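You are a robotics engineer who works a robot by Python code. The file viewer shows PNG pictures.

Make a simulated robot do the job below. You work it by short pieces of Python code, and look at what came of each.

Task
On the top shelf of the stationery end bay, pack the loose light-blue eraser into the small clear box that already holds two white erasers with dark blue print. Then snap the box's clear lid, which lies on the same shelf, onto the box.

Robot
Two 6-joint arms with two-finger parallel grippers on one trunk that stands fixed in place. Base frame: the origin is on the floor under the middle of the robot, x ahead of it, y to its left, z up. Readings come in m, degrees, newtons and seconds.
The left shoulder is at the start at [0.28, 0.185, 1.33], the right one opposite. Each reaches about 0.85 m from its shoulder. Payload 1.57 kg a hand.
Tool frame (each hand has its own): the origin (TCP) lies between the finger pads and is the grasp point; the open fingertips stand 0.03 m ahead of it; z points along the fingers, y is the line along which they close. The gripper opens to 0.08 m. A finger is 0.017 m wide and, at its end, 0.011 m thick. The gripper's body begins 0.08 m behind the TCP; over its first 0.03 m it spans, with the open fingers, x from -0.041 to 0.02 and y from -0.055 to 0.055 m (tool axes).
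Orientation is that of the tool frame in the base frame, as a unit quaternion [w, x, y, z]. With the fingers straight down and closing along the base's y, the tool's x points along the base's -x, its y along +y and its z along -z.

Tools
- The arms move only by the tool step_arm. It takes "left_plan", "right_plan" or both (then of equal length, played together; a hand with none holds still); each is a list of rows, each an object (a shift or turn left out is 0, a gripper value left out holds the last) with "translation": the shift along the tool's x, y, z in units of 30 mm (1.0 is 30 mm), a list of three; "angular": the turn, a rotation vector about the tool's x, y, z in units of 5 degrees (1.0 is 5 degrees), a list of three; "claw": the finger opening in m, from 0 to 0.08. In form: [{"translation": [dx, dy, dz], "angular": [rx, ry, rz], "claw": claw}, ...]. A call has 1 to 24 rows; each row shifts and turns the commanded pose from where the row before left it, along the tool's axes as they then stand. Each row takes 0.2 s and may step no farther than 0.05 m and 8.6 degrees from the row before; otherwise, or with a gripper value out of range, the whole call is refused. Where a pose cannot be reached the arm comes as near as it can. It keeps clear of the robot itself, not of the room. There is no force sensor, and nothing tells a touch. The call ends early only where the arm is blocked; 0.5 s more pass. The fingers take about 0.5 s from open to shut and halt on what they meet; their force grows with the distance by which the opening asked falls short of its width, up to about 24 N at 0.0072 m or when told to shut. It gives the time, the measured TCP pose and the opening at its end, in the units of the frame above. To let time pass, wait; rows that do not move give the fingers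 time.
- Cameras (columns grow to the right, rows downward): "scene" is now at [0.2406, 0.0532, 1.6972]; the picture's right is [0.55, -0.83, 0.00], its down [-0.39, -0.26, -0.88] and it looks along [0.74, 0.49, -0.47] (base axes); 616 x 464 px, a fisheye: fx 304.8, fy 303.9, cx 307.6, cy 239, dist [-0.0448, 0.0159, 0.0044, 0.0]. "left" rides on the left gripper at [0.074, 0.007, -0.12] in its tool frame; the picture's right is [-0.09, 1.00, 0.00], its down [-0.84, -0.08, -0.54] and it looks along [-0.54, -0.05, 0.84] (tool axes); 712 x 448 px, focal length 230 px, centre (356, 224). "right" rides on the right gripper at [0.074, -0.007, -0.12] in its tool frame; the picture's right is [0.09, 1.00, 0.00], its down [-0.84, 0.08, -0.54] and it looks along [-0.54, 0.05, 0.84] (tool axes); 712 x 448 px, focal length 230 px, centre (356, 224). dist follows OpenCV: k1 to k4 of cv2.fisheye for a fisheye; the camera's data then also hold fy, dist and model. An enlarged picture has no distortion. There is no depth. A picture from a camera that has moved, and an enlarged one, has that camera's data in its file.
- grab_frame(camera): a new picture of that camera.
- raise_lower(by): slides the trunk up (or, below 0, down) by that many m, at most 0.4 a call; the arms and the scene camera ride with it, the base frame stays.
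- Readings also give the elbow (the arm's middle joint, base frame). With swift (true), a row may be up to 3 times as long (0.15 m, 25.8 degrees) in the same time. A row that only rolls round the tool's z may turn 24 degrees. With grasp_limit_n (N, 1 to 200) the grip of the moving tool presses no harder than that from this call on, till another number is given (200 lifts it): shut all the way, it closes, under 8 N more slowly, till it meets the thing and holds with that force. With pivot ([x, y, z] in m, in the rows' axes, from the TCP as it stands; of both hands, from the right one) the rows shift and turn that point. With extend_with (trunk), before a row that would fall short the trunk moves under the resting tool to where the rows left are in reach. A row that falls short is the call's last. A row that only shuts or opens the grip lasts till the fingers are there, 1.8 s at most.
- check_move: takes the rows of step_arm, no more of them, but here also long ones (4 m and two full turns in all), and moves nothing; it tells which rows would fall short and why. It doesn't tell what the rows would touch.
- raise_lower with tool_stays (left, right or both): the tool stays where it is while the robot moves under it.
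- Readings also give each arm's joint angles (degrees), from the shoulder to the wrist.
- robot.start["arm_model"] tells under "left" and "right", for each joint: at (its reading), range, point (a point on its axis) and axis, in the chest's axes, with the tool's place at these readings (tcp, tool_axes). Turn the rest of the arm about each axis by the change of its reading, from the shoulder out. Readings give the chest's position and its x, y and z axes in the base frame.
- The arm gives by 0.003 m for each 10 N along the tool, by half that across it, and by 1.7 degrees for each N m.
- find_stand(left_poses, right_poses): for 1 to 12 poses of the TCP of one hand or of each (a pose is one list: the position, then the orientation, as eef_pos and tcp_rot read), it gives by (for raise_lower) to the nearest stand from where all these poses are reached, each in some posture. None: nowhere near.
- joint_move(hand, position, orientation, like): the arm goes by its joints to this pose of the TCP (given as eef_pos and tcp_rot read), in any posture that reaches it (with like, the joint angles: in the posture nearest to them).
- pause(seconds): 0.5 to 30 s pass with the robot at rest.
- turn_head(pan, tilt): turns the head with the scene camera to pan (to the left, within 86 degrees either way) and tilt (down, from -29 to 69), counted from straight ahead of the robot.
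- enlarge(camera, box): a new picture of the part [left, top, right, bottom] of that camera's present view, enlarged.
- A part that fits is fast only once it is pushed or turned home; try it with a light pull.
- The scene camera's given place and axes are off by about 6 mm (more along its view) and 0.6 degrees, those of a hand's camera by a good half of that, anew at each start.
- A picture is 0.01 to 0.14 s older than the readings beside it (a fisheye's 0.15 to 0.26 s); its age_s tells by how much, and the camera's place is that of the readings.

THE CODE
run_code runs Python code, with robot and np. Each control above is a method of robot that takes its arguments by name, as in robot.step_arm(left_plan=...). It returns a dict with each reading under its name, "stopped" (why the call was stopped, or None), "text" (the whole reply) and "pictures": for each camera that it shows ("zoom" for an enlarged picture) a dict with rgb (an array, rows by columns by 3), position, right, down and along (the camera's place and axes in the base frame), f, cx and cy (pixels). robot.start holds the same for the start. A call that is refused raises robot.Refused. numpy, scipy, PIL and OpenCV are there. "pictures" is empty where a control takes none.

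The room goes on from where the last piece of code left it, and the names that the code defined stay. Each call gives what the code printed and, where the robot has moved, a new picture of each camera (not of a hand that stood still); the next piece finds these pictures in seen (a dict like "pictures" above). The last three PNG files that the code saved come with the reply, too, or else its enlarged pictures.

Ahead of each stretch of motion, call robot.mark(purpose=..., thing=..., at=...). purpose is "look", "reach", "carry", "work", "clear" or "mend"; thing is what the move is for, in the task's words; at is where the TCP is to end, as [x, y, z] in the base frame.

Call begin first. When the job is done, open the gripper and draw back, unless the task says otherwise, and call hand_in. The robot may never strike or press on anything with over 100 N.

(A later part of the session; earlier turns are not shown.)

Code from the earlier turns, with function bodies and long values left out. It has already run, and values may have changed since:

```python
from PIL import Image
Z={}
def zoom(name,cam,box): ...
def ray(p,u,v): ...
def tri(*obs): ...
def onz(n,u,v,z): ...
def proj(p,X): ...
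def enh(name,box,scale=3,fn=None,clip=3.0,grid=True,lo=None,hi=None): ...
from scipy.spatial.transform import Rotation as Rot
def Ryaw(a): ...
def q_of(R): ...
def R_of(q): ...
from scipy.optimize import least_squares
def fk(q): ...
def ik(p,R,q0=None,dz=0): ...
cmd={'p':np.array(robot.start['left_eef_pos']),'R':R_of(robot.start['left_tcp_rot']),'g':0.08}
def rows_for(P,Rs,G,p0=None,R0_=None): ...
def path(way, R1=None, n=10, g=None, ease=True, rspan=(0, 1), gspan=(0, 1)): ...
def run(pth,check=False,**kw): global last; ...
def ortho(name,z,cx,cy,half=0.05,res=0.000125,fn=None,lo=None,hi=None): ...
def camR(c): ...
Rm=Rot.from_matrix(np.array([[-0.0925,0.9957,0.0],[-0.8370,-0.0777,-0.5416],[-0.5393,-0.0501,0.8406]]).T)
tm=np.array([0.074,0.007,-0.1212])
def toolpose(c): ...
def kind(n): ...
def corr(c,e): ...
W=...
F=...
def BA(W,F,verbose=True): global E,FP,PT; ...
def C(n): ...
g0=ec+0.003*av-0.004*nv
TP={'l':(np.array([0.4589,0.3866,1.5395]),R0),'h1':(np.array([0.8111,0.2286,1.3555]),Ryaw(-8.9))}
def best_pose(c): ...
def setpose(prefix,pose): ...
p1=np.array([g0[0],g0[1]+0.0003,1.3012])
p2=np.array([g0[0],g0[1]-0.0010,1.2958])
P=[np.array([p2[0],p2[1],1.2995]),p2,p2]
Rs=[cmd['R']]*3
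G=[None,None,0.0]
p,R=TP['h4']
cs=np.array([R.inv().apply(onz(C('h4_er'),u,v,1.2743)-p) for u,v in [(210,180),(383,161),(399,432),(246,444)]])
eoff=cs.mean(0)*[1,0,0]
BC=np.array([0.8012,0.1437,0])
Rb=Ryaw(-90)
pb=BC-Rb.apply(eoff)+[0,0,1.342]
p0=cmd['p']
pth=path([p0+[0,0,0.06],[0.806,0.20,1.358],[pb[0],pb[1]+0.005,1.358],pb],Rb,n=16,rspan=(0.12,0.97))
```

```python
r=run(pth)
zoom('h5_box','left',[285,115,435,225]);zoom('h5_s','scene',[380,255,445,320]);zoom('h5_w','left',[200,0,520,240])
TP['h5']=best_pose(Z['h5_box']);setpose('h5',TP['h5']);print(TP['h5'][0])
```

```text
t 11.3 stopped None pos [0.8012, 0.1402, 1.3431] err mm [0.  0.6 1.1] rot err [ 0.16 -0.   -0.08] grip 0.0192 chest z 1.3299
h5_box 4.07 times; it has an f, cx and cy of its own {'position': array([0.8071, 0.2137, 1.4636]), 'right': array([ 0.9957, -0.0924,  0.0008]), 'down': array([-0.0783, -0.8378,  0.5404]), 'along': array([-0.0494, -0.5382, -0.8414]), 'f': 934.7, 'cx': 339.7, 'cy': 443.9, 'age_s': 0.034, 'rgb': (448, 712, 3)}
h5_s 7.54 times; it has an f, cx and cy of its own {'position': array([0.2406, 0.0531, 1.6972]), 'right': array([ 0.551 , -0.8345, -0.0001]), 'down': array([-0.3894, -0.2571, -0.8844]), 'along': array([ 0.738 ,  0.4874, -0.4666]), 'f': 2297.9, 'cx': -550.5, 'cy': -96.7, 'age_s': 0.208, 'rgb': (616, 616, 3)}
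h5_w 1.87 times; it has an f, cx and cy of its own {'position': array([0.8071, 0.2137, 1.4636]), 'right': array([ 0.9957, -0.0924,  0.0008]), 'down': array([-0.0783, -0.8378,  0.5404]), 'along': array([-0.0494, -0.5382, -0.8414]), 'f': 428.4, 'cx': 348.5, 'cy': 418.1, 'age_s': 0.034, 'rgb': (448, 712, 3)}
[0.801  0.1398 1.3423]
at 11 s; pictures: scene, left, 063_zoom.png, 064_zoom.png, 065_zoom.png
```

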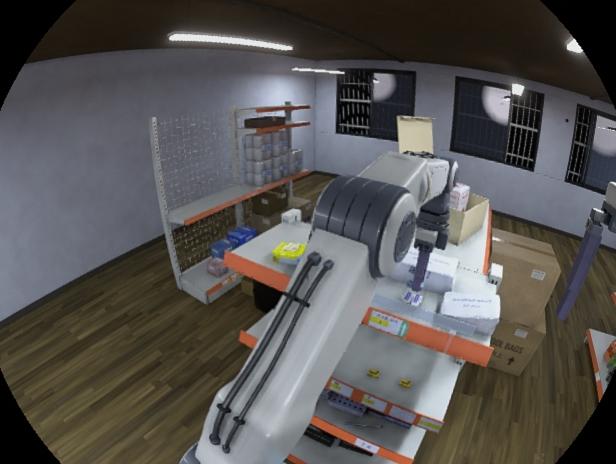

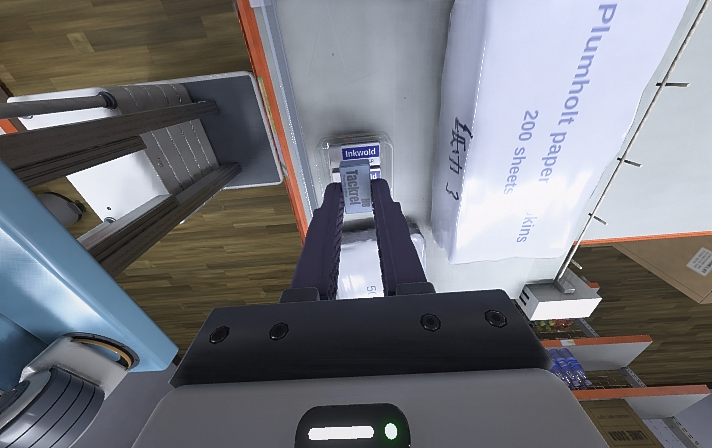

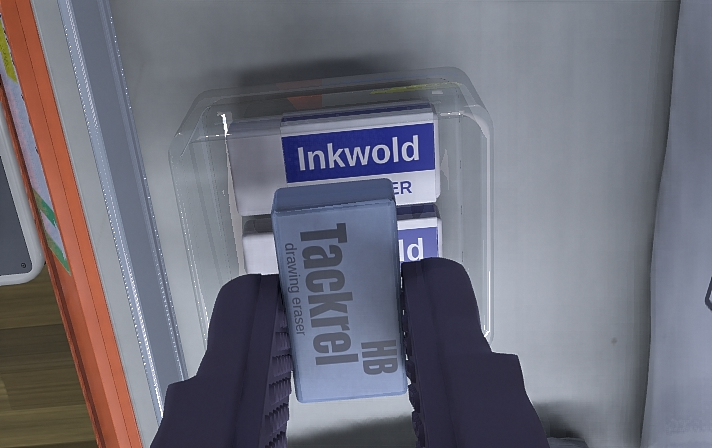

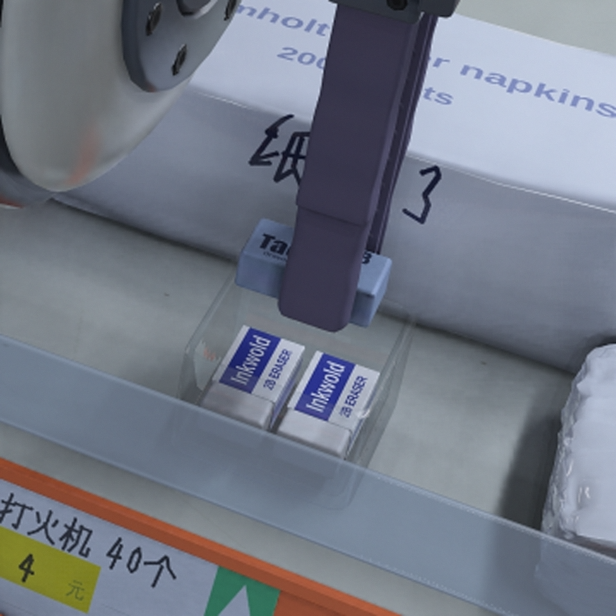

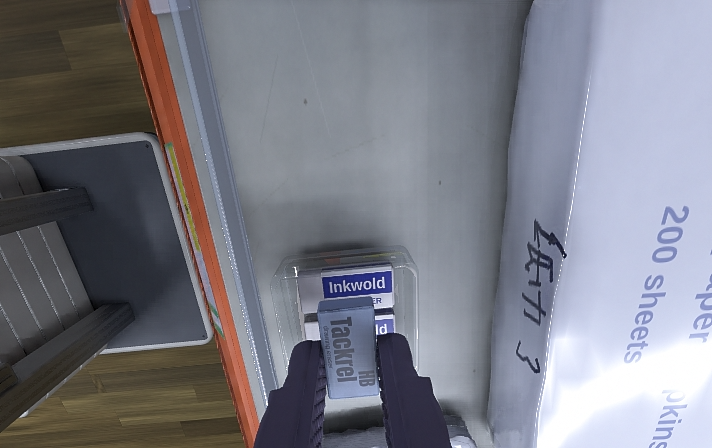

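```python
setpose('h1',TP['h1']);setpose('l',TP['l'])
def pre(n): return 'l' if n[0]=='l' else n.split('_')[0]
W.pop('w1FL',None);W.pop('lab3',None)
for k,(u,v) in {'eNR':(255,143),'eNL':(414,126),'eFL':(427,382),'eFR':(285,394)}.items(): W[k].append(('h2_er',u,v))
W['speck']=[('h1_er',264,106),('h2_er',245,132),('h5_w',305,102)]
W['b1NR']=[('s_box',225,288),('h1_box',397,162),('h5_box',287,183)]
W['b1FR']=[('s_box',255,233),('h1_box',461,299),('h5_box',434,169)]
W['b1NL']=[('s_box',193,278),('h5_box',281,136)]
W['b1FL']=[('s_box',224,223),('h5_box',433,122)]
W['b2NR']=[('s_box',301,317),('h2_box',322,180)]
W['b2FR']=[('s_box',328,260),('h2_box',402,304)]
W['b2FL']=[('s_box',297,249),('h2_box',438,295),('h5_box',437,227)]
W['speck2']=[('s_box',139,190),('h5_w',440,183)]
W['speck3']=[('s_box',458,260),('h5_box',614,341)]
def BA2(W,F,verbose=True):
    global E,PT,FP,DP
    names=list(W);views=sorted({pre(v) for n in names for v,_,_ in W[n] if kind(v)=='left'}|{f[1] if f[1]!='l0' else 'l' for f in F})
    nv=len(views);o=21+6*nv
    x0=np.r_[np.zeros(18),0.0008,0.0085,0.03,np.zeros(6*nv),np.concatenate([tri(*W[n])[0] for n in names])]
    def res(x,show=False):
        E_={'left':x[:6],'scene':x[6:12],'right':x[12:18]};out=[];Cc={}
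        D={v:x[21+6*i:27+6*i] for i,v in enumerate(views)}
        def tp(v): p,R=TP[v];return p+D[v][:3],Rot.from_rotvec(D[v][3:])*R
        def cam(n):
            if n not in Cc:
                c=dict(Z[n])
                if kind(n)=='left':
                    p,R=tp(pre(n));M=(R*Rm).as_matrix();c.update(position=p+R.apply(tm),right=M[:,0],down=M[:,1],along=M[:,2])
                Cc[n]=corr(c,E_[kind(n)])
            return Cc[n]
        for i,n in enumerate(names):
            X=x[o+3*i:o+3+3*i]
            for v,u,w in W[n]:
                c=cam(v);dist=np.linalg.norm(X-c['position']);sig=np.hypot(1.2,c['f']*0.00015/dist)
                e=proj(c,X)-[u,w];out+=list(e/sig)
                if show and np.abs(e/sig).max()>1.7:print(n,v,e.round(1))
        for v,tv,g,s,xs,u,w in F:
            p,R=tp('l' if tv=='l0' else tv);X=p+R.apply([xs*x[19],s*(g/2+x[18]),x[20]])
            c=cam(v);dist=np.linalg.norm(X-c['position']);sig=np.hypot(0.8,c['f']*0.0002/dist)
            e=proj(c,X)-[u,w];out+=list(e/sig)
            if show and np.abs(e/sig).max()>1.7:print('F',v,s,xs,e.round(1))
        for k,sp,sr in (('left',.003,.35),('scene',.006,.6),('right',.003,.35)):
            out+=list(E_[k][:3]/sp)+list(np.degrees(E_[k][3:])/sr)
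        for v in views: out+=list(D[v][:3]/0.0004)+list(np.degrees(D[v][3:])/0.08)
        out+=[(x[18]-.0008)/.0005,(x[19]-.0085)/.0004,(x[20]-.03)/.0007]
        return np.array(out)
    s=least_squares(res,x0,x_scale=0.001,loss='soft_l1',f_scale=2);x=s.x;res(x,verbose)
    sd=np.sqrt(np.diag(np.linalg.inv(s.jac.T@s.jac)))
    E={'left':x[:6],'scene':x[6:12],'right':x[12:18]};FP=x[18:21];DP={v:x[21+6*i:27+6*i] for i,v in enumerate(views)}
    for k in E:print(k,(E[k][:3]*1000).round(1),np.degrees(E[k][3:]).round(2))
    for v in DP:print(v,(DP[v][:3]*1000).round(1),np.degrees(DP[v][3:]).round(2))
    print('finger',FP,'cost',s.cost)
    PT={n:x[o+3*i:o+3+3*i] for i,n in enumerate(names)}
    for i,n in enumerate(names):print(n,PT[n],(sd[o+3*i:o+3+3*i]*1000).round(1))
def TPc(v):
    p,R=TP[v];d=DP.get(v,np.zeros(6));return p+d[:3],Rot.from_rotvec(d[3:])*R
def C(n):
    c=dict(Z[n])
    if kind(n)=='left':
        p,R=TPc(pre(n));M=(R*Rm).as_matrix();c.update(position=p+R.apply(tm),right=M[:,0],down=M[:,1],along=M[:,2])
    return corr(c,E[kind(n)])
BA2(W,F)
ims=[ortho(C(n),1.2965,0.80,0.143,half=0.04,res=0.00016,lo=lo,hi=hi) for n,lo,hi in (('h1_box',60,230),('s_box',80,160),('h2_box',60,200),('h5_box',70,190))]
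Image.fromarray(np.vstack([np.hstack(ims[:2]),np.hstack(ims[2:])])).save('b.png')
```

```text
eNR s_lid [0.4 2.8]
cFL r0 [-2.5  0.7]
lab1 h1_w [-0.8  2.2]
F l_fing 1 -1 [ 0.4 -1.7]
F h1_s2 1 -1 [ 1.2 -2.1]
left [-1.3  4.2  1.7] [0.01 0.11 0.21]
scene [-3.5  0.6  4. ] [ 0.64 -0.06  0.01]
right [-0.3  1.  -1.1] [-0.21 -0.08  0.06]
h1 [-0.5  0.5 -0. ] [0.01 0.05 0.01]
h2 [-0.  -0.  -0.2] [ 0.02  0.   -0.02]
h5 [ 0.4 -0.5  0.2] [-0.01 -0.02 -0.01]
l [ 0.1 -0.   0. ] [-0.   -0.03 -0.01]
finger [0.0009 0.0081 0.0301] cost 38.41730491512982
eFL [0.8297 0.239  1.2745] [0.5 0.4 1. ]
eFR [0.8261 0.2196 1.2746] [0.5 0.3 1. ]
eNR [0.7913 0.2258 1.2746] [0.4 0.3 1. ]
eNL [0.7949 0.2452 1.2739] [0.4 0.3 1. ]
gtop [0.7591 0.3283 1.2922] [0.5 0.5 1. ]
cNR [0.7448 0.2528 1.2644] [0.5 0.4 1. ]
cNL [0.7442 0.268  1.2653] [0.5 0.4 1. ]
cFL [0.7571 0.2676 1.2661] [0.6 0.4 1. ]
cFR [0.7574 0.2528 1.2653] [0.5 0.4 1. ]
lab1 [0.738  0.2166 1.2606] [0.6 0.4 1. ]
lab2 [0.7236 0.2162 1.2289] [0.6 0.5 1.1]
w2FR [0.8209 0.1246 1.2782] [0.5 0.5 1.1]
w2b [0.7912 0.1252 1.2774] [0.5 0.5 1. ]
lidFL [0.8374 0.3165 1.27  ] [0.7 0.5 1.2]
speck [0.7925 0.2235 1.2641] [0.5 0.4 1.7]
b1NR [0.7914 0.1526 1.278 ] [0.4 0.4 1. ]
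b1FR [0.821  0.1526 1.2782] [0.4 0.4 1. ]
b1NL [0.7914 0.1617 1.2776] [0.4 0.4 1. ]
b1FL [0.8212 0.1616 1.2778] [0.5 0.4 1. ]
b2NR [0.7919 0.1315 1.2771] [0.5 0.5 1. ]
b2FR [0.8214 0.1317 1.2773] [0.5 0.5 1. ]
b2FL [0.8211 0.1404 1.2777] [0.4 0.5 1. ]
speck2 [0.8436 0.1916 1.2633] [0.7 0.5 1.2]
speck3 [0.8636 0.1023 1.2621] [0.7 0.6 1.2]
at 11 s; pictures: b.png
```

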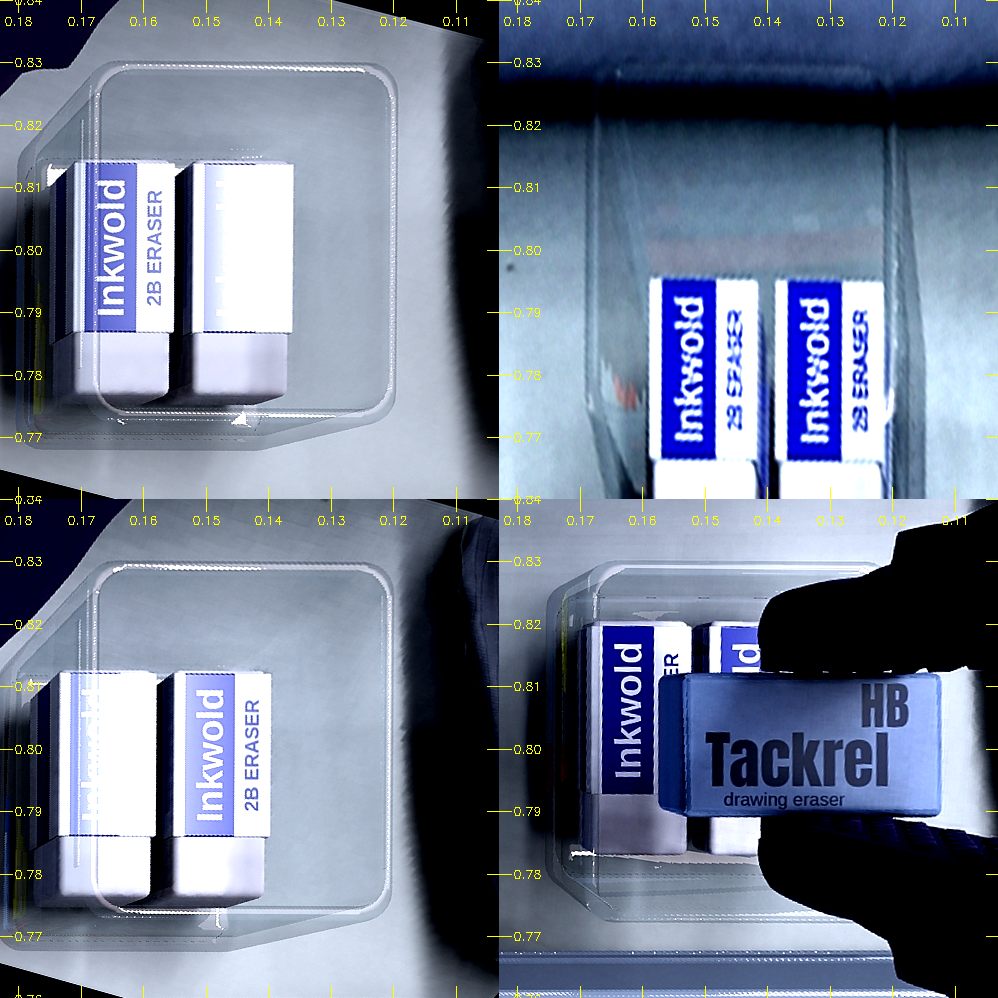

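```python
BC=np.array([0.8011,0.1440,0])
pb=BC-Rb.apply(eoff)+[0,0,1.3112]
robot.mark(purpose='carry',thing='light-blue eraser into the small clear box',at=pb.tolist())
r=run(path([pb],n=6))
zoom('h6_box','left',[285,125,435,235]);zoom('h6_s','scene',[380,260,445,325])
TP['h6']=best_pose(Z['h6_box']);setpose('h6',TP['h6']);print(TP['h6'][0])
```

```text
t 12.9 stopped None pos [0.801, 0.1393, 1.3133] err mm [-0.1 -0.6  2.1] rot err [ 0.08 -0.08  0.  ] grip 0.0192 chest z 1.3299
h6_box 4.07 times; it has an f, cx and cy of its own {'position': array([0.8076, 0.2122, 1.4316]), 'right': array([ 0.9958, -0.0917,  0.0012]), 'down': array([-0.0779, -0.8384,  0.5395]), 'along': array([-0.0486, -0.5374, -0.842 ]), 'f': 934.7, 'cx': 339.7, 'cy': 403.2, 'age_s': 0.034, 'rgb': (448, 712, 3)}
h6_s 7.54 times; it has an f, cx and cy of its own {'position': array([0.2406, 0.0532, 1.6972]), 'right': array([ 0.551 , -0.8345,  0.    ]), 'down': array([-0.3894, -0.2571, -0.8844]), 'along': array([ 0.738 ,  0.4874, -0.4667]), 'f': 2297.9, 'cx': -552.5, 'cy': -138.3, 'age_s': 0.208, 'rgb': (616, 616, 3)}
[0.801  0.1394 1.3115]
at 13 s; pictures: scene, left, 068_zoom.png, 069_zoom.png
```

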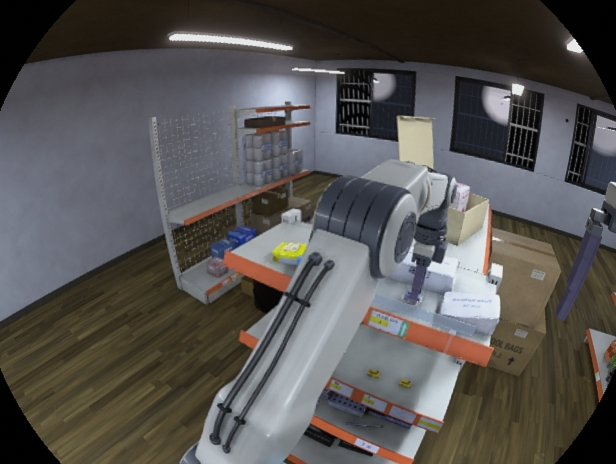

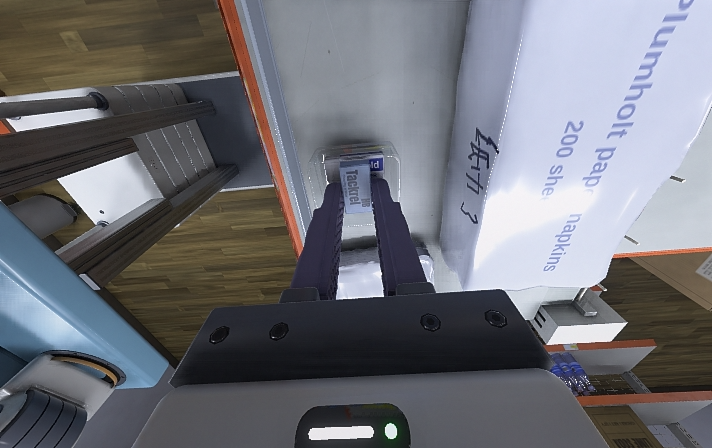

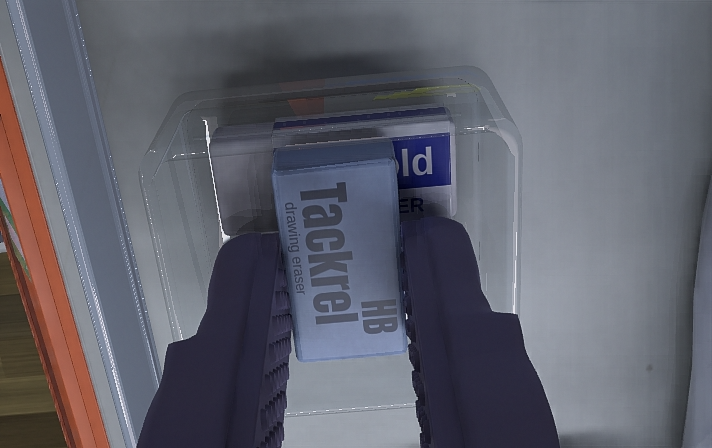

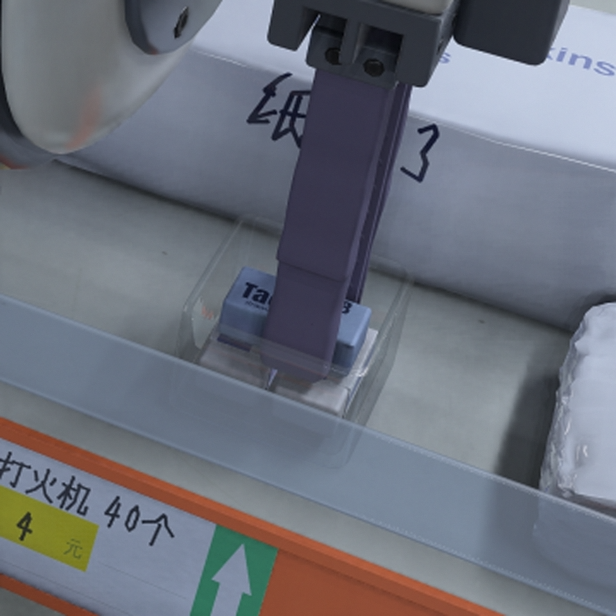

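```python
print('napkin edge',onz(C('h5_w'),575,170,1.325),onz(C('h5_w'),510,170,1.265))
robot.mark(purpose='clear',thing='light-blue eraser',at=(cmd['p']+[0,0,0.032]).tolist())
p0=cmd['p'].copy()
r=run(([p0],[cmd['R']],[0.025]))
zoom('h7_box','left',[285,125,435,235])
```

```text
napkin edge [0.8704 0.1964 1.325 ] [0.8715 0.1935 1.265 ]
t 13.5 stopped None pos [0.8011, 0.1394, 1.3131] err mm [ 0.  -0.5  1.9] rot err [ 0.08 -0.08  0.  ] grip 0.0254 chest z 1.3299
h7_box 4.07 times; it has an f, cx and cy of its own {'position': array([0.8077, 0.2122, 1.4314]), 'right': array([ 0.9958, -0.0917,  0.0013]), 'down': array([-0.078 , -0.8384,  0.5395]), 'along': array([-0.0484, -0.5372, -0.8421]), 'f': 934.7, 'cx': 339.7, 'cy': 403.2, 'age_s': 0.034, 'rgb': (448, 712, 3)}
at 14 s; pictures: scene, left, 072_zoom.png
```

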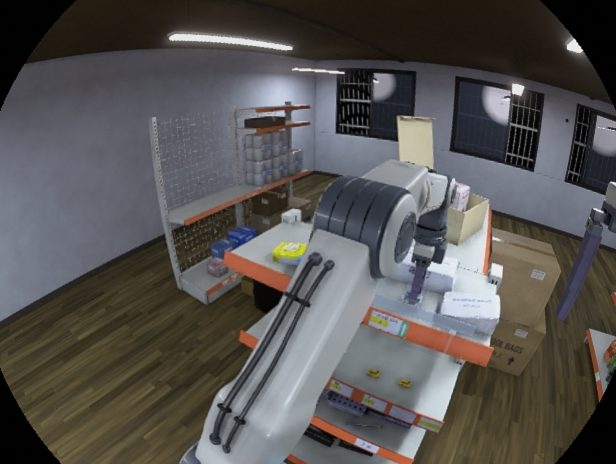

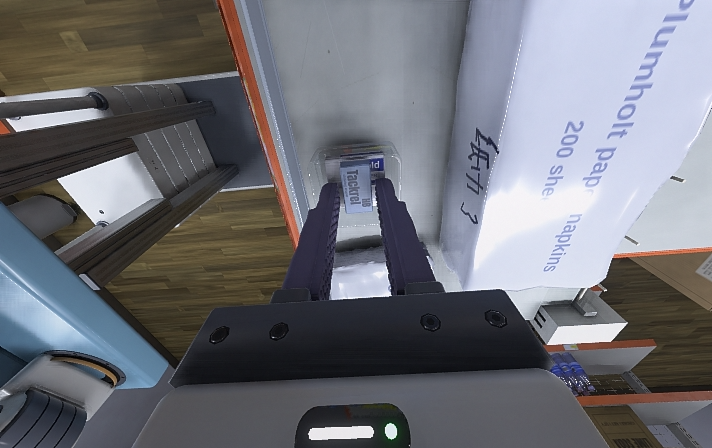

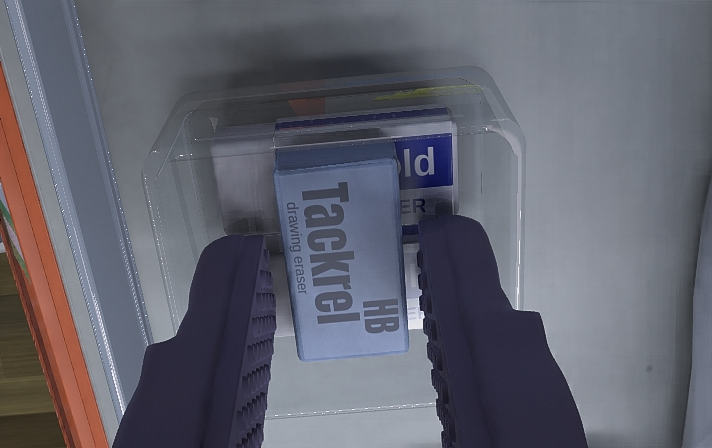

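```python
LC=np.array([0.8104,0.2852,0])
p0=cmd['p'].copy()
P1=[p0+[0,0,dz] for dz in (0.004,0.012,0.022)]
r0_=dict(cmd);cmd['p']=P1[-1]
P2,R2,G2=path([P1[-1]+[0,0,0.03],[0.804,0.22,1.355],[LC[0],LC[1],1.345],[LC[0],LC[1],1.316]],n=10,g=0.063,gspan=(0.4,1))
cmd['p']=p0
# keep speed continuous at the join
pth=(P1+P2,[cmd['R']]*3+R2,[None]*3+G2)
print(np.array(pth[0]),pth[2])
robot.mark(purpose='reach',thing="box's clear lid",at=[LC[0],LC[1],1.2945])
r=run(pth)
zoom('h8_lid','left',[280,110,440,230]);zoom('h8_s','scene',[380,265,445,330])
TP['h8']=best_pose(Z['h8_lid']);setpose('h8',TP['h8']);print(TP['h8'][0])
```

```text
[[0.8011 0.1399 1.3152]
 [0.8011 0.1399 1.3232]
 [0.8011 0.1399 1.3332]
 [0.8012 0.1428 1.3414]
 [0.8017 0.1548 1.3487]
 [0.8026 0.1725 1.352 ]
 [0.8037 0.1931 1.3525]
 [0.8051 0.215  1.3508]
 [0.8065 0.2366 1.3472]
 [0.808  0.2565 1.3417]
 [0.8093 0.2728 1.3342]
 [0.8102 0.2829 1.3245]
 [0.8104 0.2852 1.316 ]] [None, None, None, None, None, None, 0.063, 0.063, 0.063, 0.063, 0.063, 0.063, 0.063]
t 16.6 stopped None pos [0.8097, 0.2846, 1.3162] err mm [-0.7 -0.6  0.2] rot err [-0.  0.  0.] grip 0.0633 chest z 1.3299
h8_lid 3.73 times; it has an f, cx and cy of its own {'position': array([0.8175, 0.3583, 1.4362]), 'right': array([ 0.9957, -0.0927,  0.0006]), 'down': array([-0.0782, -0.8366,  0.5421]), 'along': array([-0.0498, -0.5398, -0.8404]), 'f': 856.9, 'cx': 341.1, 'cy': 425.6, 'age_s': 0.019, 'rgb': (448, 712, 3)}
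h8_s 7.54 times; it has an f, cx and cy of its own {'position': array([0.2407, 0.0532, 1.6972]), 'right': array([ 0.551 , -0.8345,  0.    ]), 'down': array([-0.3895, -0.2572, -0.8844]), 'along': array([ 0.738 ,  0.4873, -0.4667]), 'f': 2297.9, 'cx': -555.6, 'cy': -180.4, 'age_s': 0.193, 'rgb': (616, 616, 3)}
[0.8103 0.2848 1.3158]
at 17 s; pictures: scene, left, 075_zoom.png, 076_zoom.png
```

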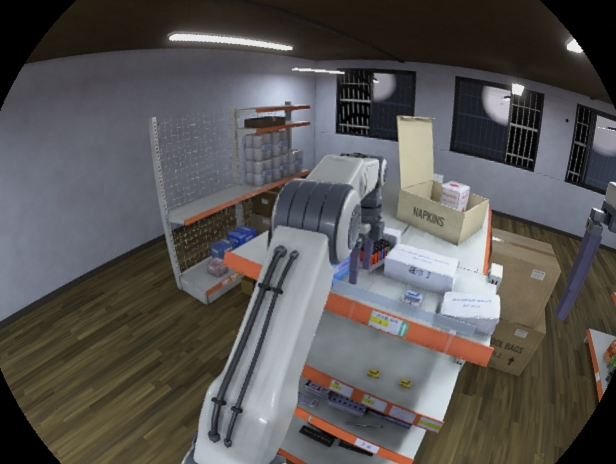

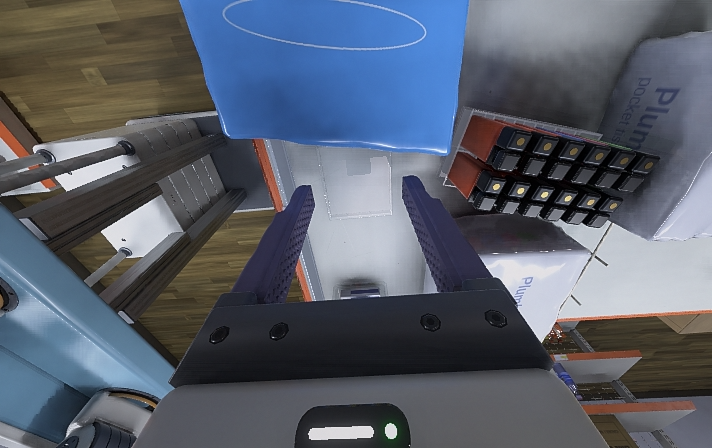

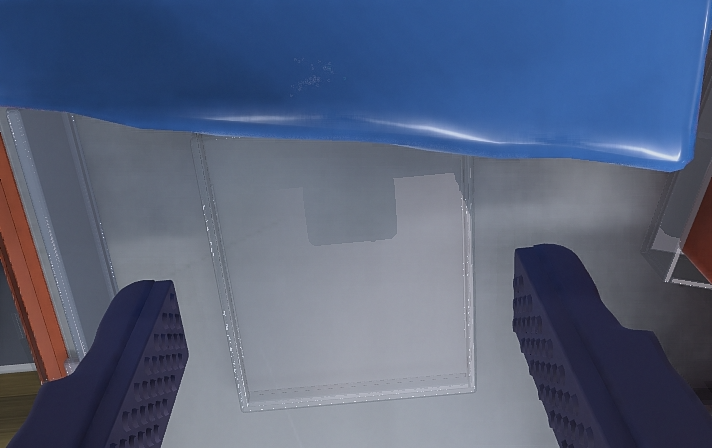

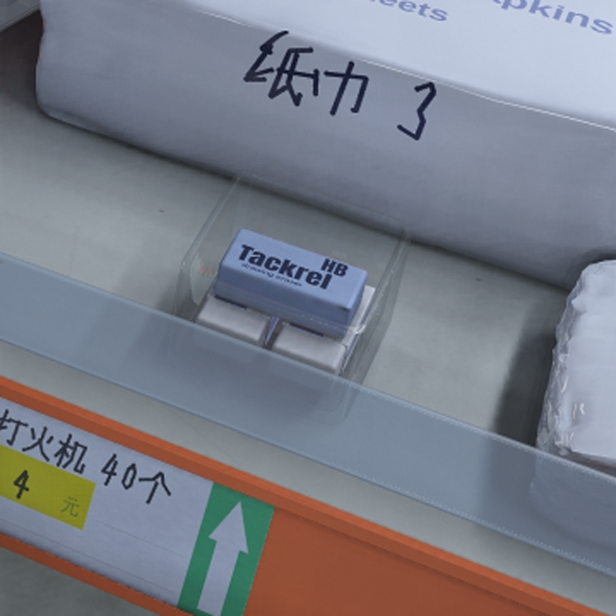

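```python
zoom('h8_c1','left',[318,190,368,225]);zoom('h8_c2','left',[360,145,410,225])
ortho(C('h8_lid'),1.270,0.81,0.285,half=0.045,res=0.0001,fn='a.png',lo=100,hi=175)
a=enh('h8_c1',(100,100,500,400),2,lo=115,hi=175);b=enh('h8_c2',(200,0,500,448),2,lo=115,hi=175)
Image.fromarray(a).save('b.png');Image.fromarray(b).save('c.png')
```

```text
h8_c1 12.80 times; it has an f, cx and cy of its own {'position': array([0.8175, 0.3583, 1.4362]), 'right': array([ 0.9957, -0.0927,  0.0006]), 'down': array([-0.0782, -0.8366,  0.5421]), 'along': array([-0.0498, -0.5398, -0.8404]), 'f': 2937.8, 'cx': 522.4, 'cy': 435.2, 'age_s': 0.019, 'rgb': (448, 712, 3)}
h8_c2 5.60 times; it has an f, cx and cy of its own {'position': array([0.8175, 0.3583, 1.4362]), 'right': array([ 0.9957, -0.0927,  0.0006]), 'down': array([-0.0782, -0.8366,  0.5421]), 'along': array([-0.0498, -0.5398, -0.8404]), 'f': 1285.3, 'cx': 193.6, 'cy': 442.4, 'age_s': 0.019, 'rgb': (448, 712, 3)}
at 17 s; pictures: a.png, b.png, c.png
```

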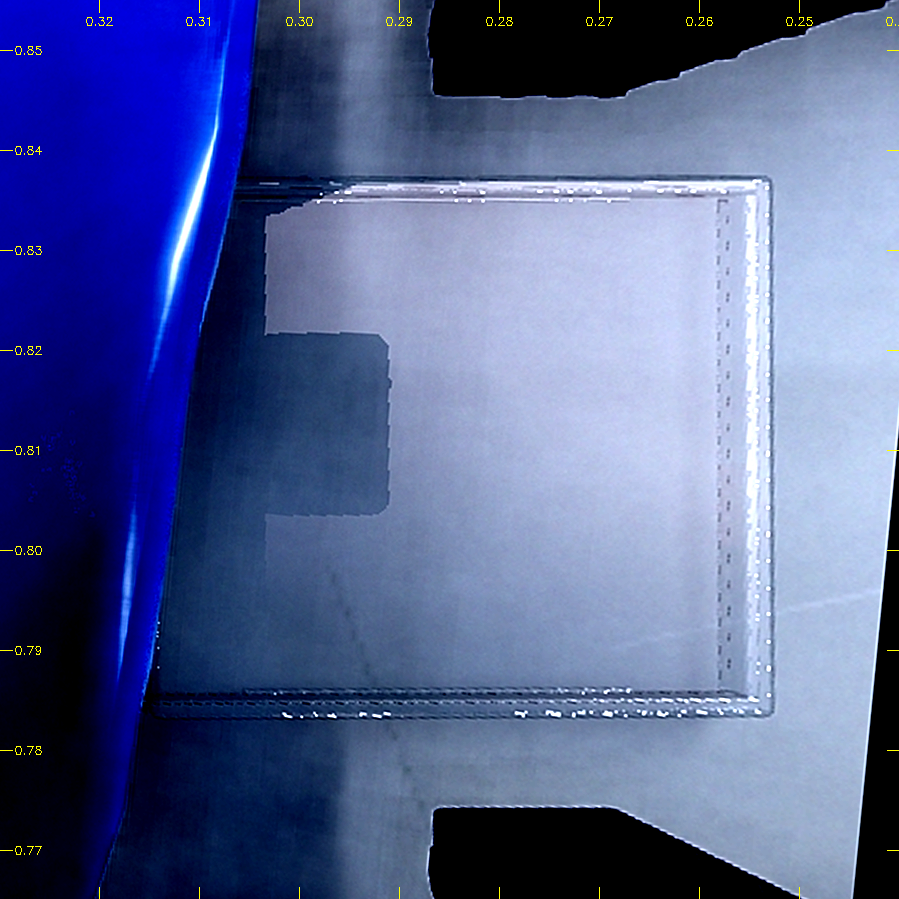

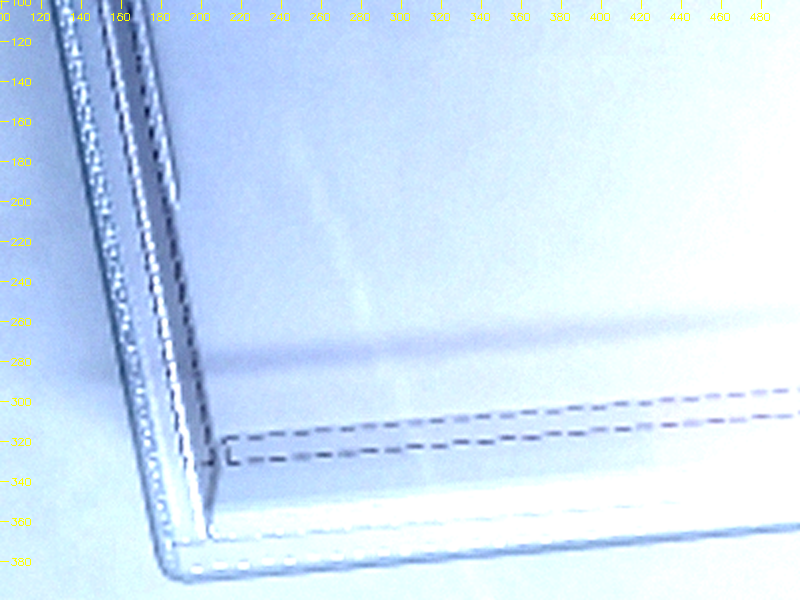

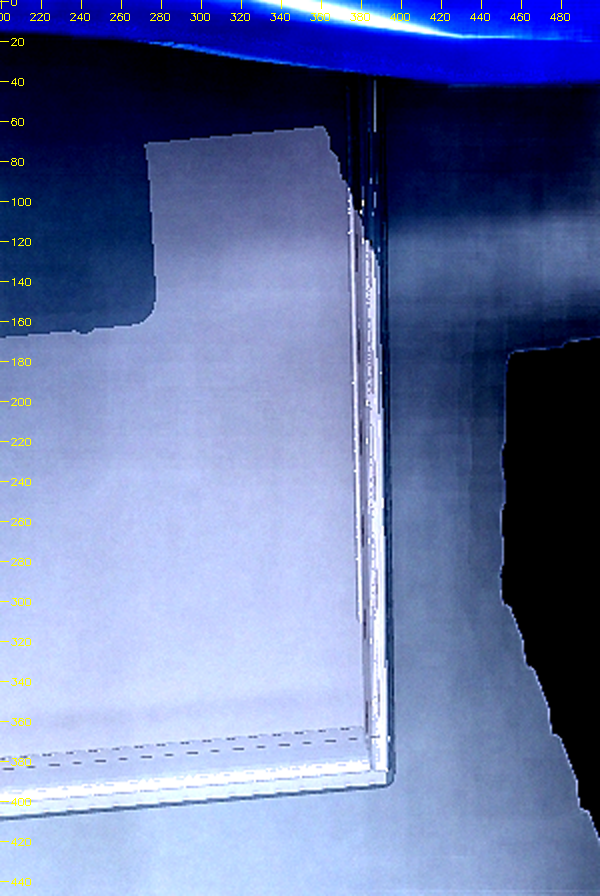

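```python
LC=np.array([0.8103,0.2850,0])
pg=LC+[0,0,1.2940]
robot.mark(purpose='reach',thing="box's clear lid",at=pg.tolist())
P,Rs,G=path([pg],n=5)
P.append(pg);Rs.append(Rs[-1]);G.append(0.0)
r=run((P,Rs,G),grasp_limit_n=18)
zoom('h9_lid','left',[280,120,440,240]);zoom('h9_s','scene',[335,255,395,315])
TP['h9']=best_pose(Z['h9_lid']);setpose('h9',TP['h9']);print(TP['h9'][0])
```

```text
t 18.6 stopped None pos [0.8093, 0.284, 1.2947] err mm [-1.  -1.   0.7] rot err [-0.  0.  0.] grip 0.0538 chest z 1.3299
h9_lid 3.73 times; it has an f, cx and cy of its own {'position': array([0.8185, 0.3585, 1.4155]), 'right': array([ 0.9956, -0.0934,  0.0002]), 'down': array([-0.0787, -0.8375,  0.5407]), 'along': array([-0.0504, -0.5383, -0.8412]), 'f': 856.9, 'cx': 341.1, 'cy': 388.3, 'age_s': 0.036, 'rgb': (448, 712, 3)}
h9_s 7.54 times; it has an f, cx and cy of its own {'position': array([0.2406, 0.0532, 1.6973]), 'right': array([ 0.551 , -0.8345,  0.    ]), 'down': array([-0.3894, -0.2571, -0.8844]), 'along': array([ 0.738 ,  0.4874, -0.4667]), 'f': 2297.9, 'cx': -144.4, 'cy': -56.6, 'age_s': 0.177, 'rgb': (616, 616, 3)}
[0.8103 0.2847 1.2942]
at 19 s; pictures: scene, left, 081_zoom.png, 082_zoom.png
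```

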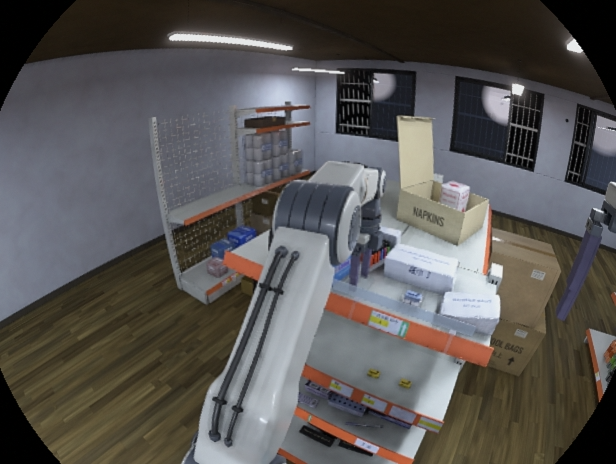

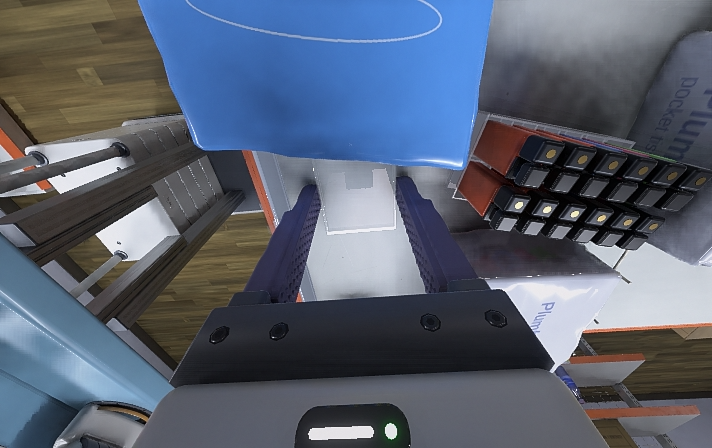

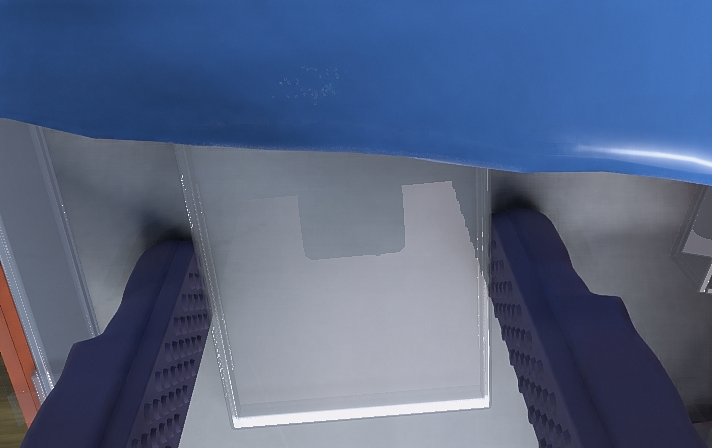

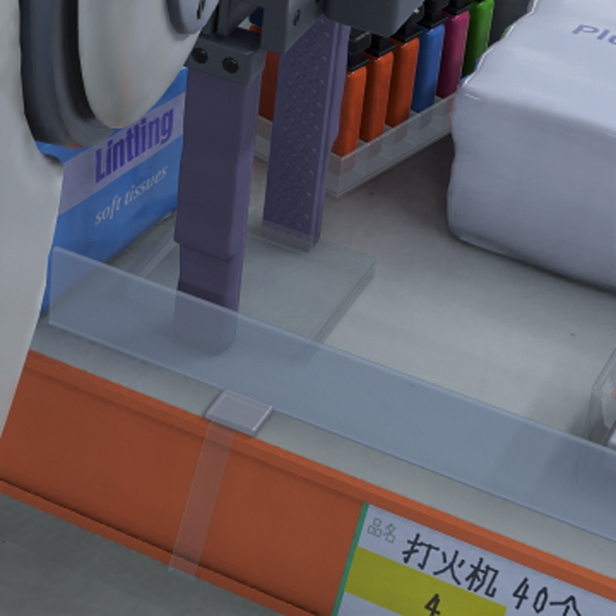

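```python
print('bags',onz(C('h1_box'),0,145,1.263),onz(C('h1_box'),228,446,1.263),onz(C('s_box'),545,285,1.30),onz(C('s_box'),515,410,1.30))
ph=np.array([0.8013,0.1440,1.335]);p0=cmd['p']
pth=path([p0+[0,-0.004,0.065],[0.806,0.23,1.355],[ph[0],ph[1]+0.005,1.358],ph],Ryaw(0),n=20,rspan=(0.25,0.97))
print(np.array(pth[0]),[round(float(np.degrees((a.inv()*b).magnitude())),1) for a,b in zip(pth[1][:-1],pth[1][1:])])
run(pth,check=True)
```

```text
bags [0.7718 0.0697 1.263 ] [0.8491 0.0755 1.263 ] [0.8108 0.0768 1.3   ] [0.7552 0.0739 1.3   ]
[[0.8103 0.2847 1.298 ]
 [0.8103 0.284  1.3035]
 [0.8102 0.2825 1.3102]
 [0.81   0.2799 1.318 ]
 [0.8097 0.2756 1.3261]
 [0.8092 0.2692 1.3338]
 [0.8086 0.2606 1.3403]
 [0.8079 0.2505 1.3452]
 [0.8071 0.2394 1.3486]
 [0.8064 0.2278 1.3508]
 [0.8056 0.216  1.3521]
 [0.8048 0.2044 1.3525]
 [0.8041 0.1931 1.3523]
 [0.8034 0.1824 1.3515]
 [0.8028 0.1725 1.3501]
 [0.8023 0.1635 1.3482]
 [0.8019 0.1557 1.3456]
 [0.8015 0.1496 1.3424]
 [0.8013 0.1456 1.3386]
 [0.8013 0.144  1.335 ]] [0.0, 0.0, 0.0, 0.0, 0.0, 7.0, 7.9, 8.1, 8.3, 8.3, 8.1, 7.9, 7.5, 7.0, 6.4, 5.7, 4.8, 2.9, 0.0]
every row is in reach
at 19 s; pictures: scene
```

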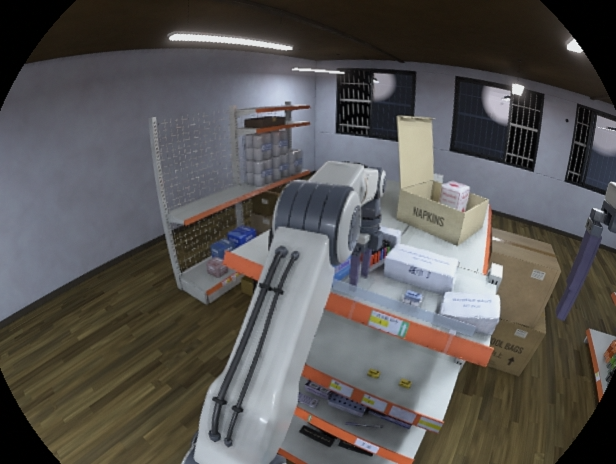

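```python
robot.mark(purpose='carry',thing="box's clear lid onto the box",at=[ph[0],ph[1],1.323])
r=run(pth)
zoom('h10_lid','left',[290,130,430,245]);zoom('h10_s','scene',[383,265,443,325])
TP['h10']=best_pose(Z['h10_lid']);setpose('h10',TP['h10']);print(TP['h10'][0])
```

```text
t 23.0 stopped None pos [0.8016, 0.1439, 1.3346] err mm [ 0.3 -0.1 -0.4] rot err [-0.   -0.11 -0.11] grip 0.0535 chest z 1.3299
h10_lid 3.90 times; it has an f, cx and cy of its own {'position': array([0.7281, 0.1511, 1.4566]), 'right': array([ 0.0922,  0.9957, -0.0006]), 'down': array([ 0.8366, -0.0771,  0.5424]), 'along': array([ 0.54  , -0.0506, -0.8401]), 'f': 894.1, 'cx': 340.4, 'cy': 366.2, 'age_s': 0.021, 'rgb': (448, 712, 3)}
h10_s 7.54 times; it has an f, cx and cy of its own {'position': array([0.2407, 0.0532, 1.6972]), 'right': array([ 0.551 , -0.8345, -0.0001]), 'down': array([-0.3895, -0.2571, -0.8844]), 'along': array([ 0.738 ,  0.4874, -0.4667]), 'f': 2297.9, 'cx': -555.1, 'cy': -157.3, 'age_s': 0.195, 'rgb': (616, 616, 3)}
[0.8016 0.144  1.335 ]
at 23 s; pictures: scene, left, 087_zoom.png, 088_zoom.png
```

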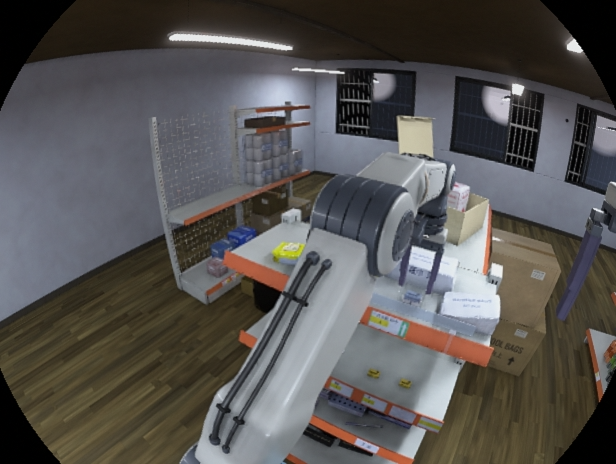

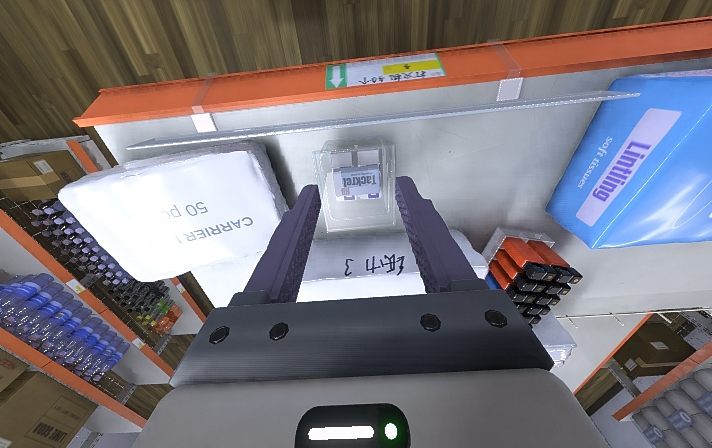

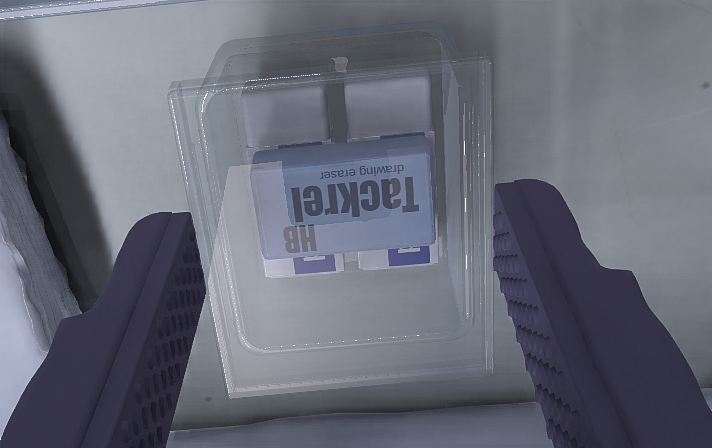

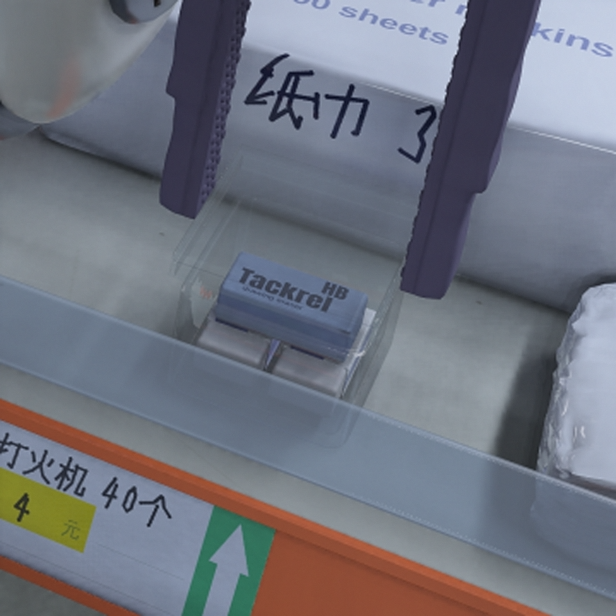

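```python
zoom('h10_z','left',[305,135,410,240])
zl=TP['h10'][0][2]-(1.2942-1.2705);print(zl)
ortho(C('h10_z'),zl,0.801,0.144,half=0.04,res=0.00008,fn='a.png',lo=80,hi=180)
ortho(C('h10_z'),1.297,0.801,0.144,half=0.04,res=0.00008,fn='b.png',lo=80,hi=180)
enh('h10_s',(140,120,460,460),3,'c.png',lo=80,hi=160);
```

```text
h10_z 4.27 times; it has an f, cx and cy of its own {'position': array([0.7281, 0.1511, 1.4566]), 'right': array([ 0.0922,  0.9957, -0.0006]), 'down': array([ 0.8366, -0.0771,  0.5424]), 'along': array([ 0.54  , -0.0506, -0.8401]), 'f': 979.3, 'cx': 349.6, 'cy': 379.7, 'age_s': 0.021, 'rgb': (448, 712, 3)}
1.311316890093781
at 23 s; pictures: a.png, b.png, c.png
```

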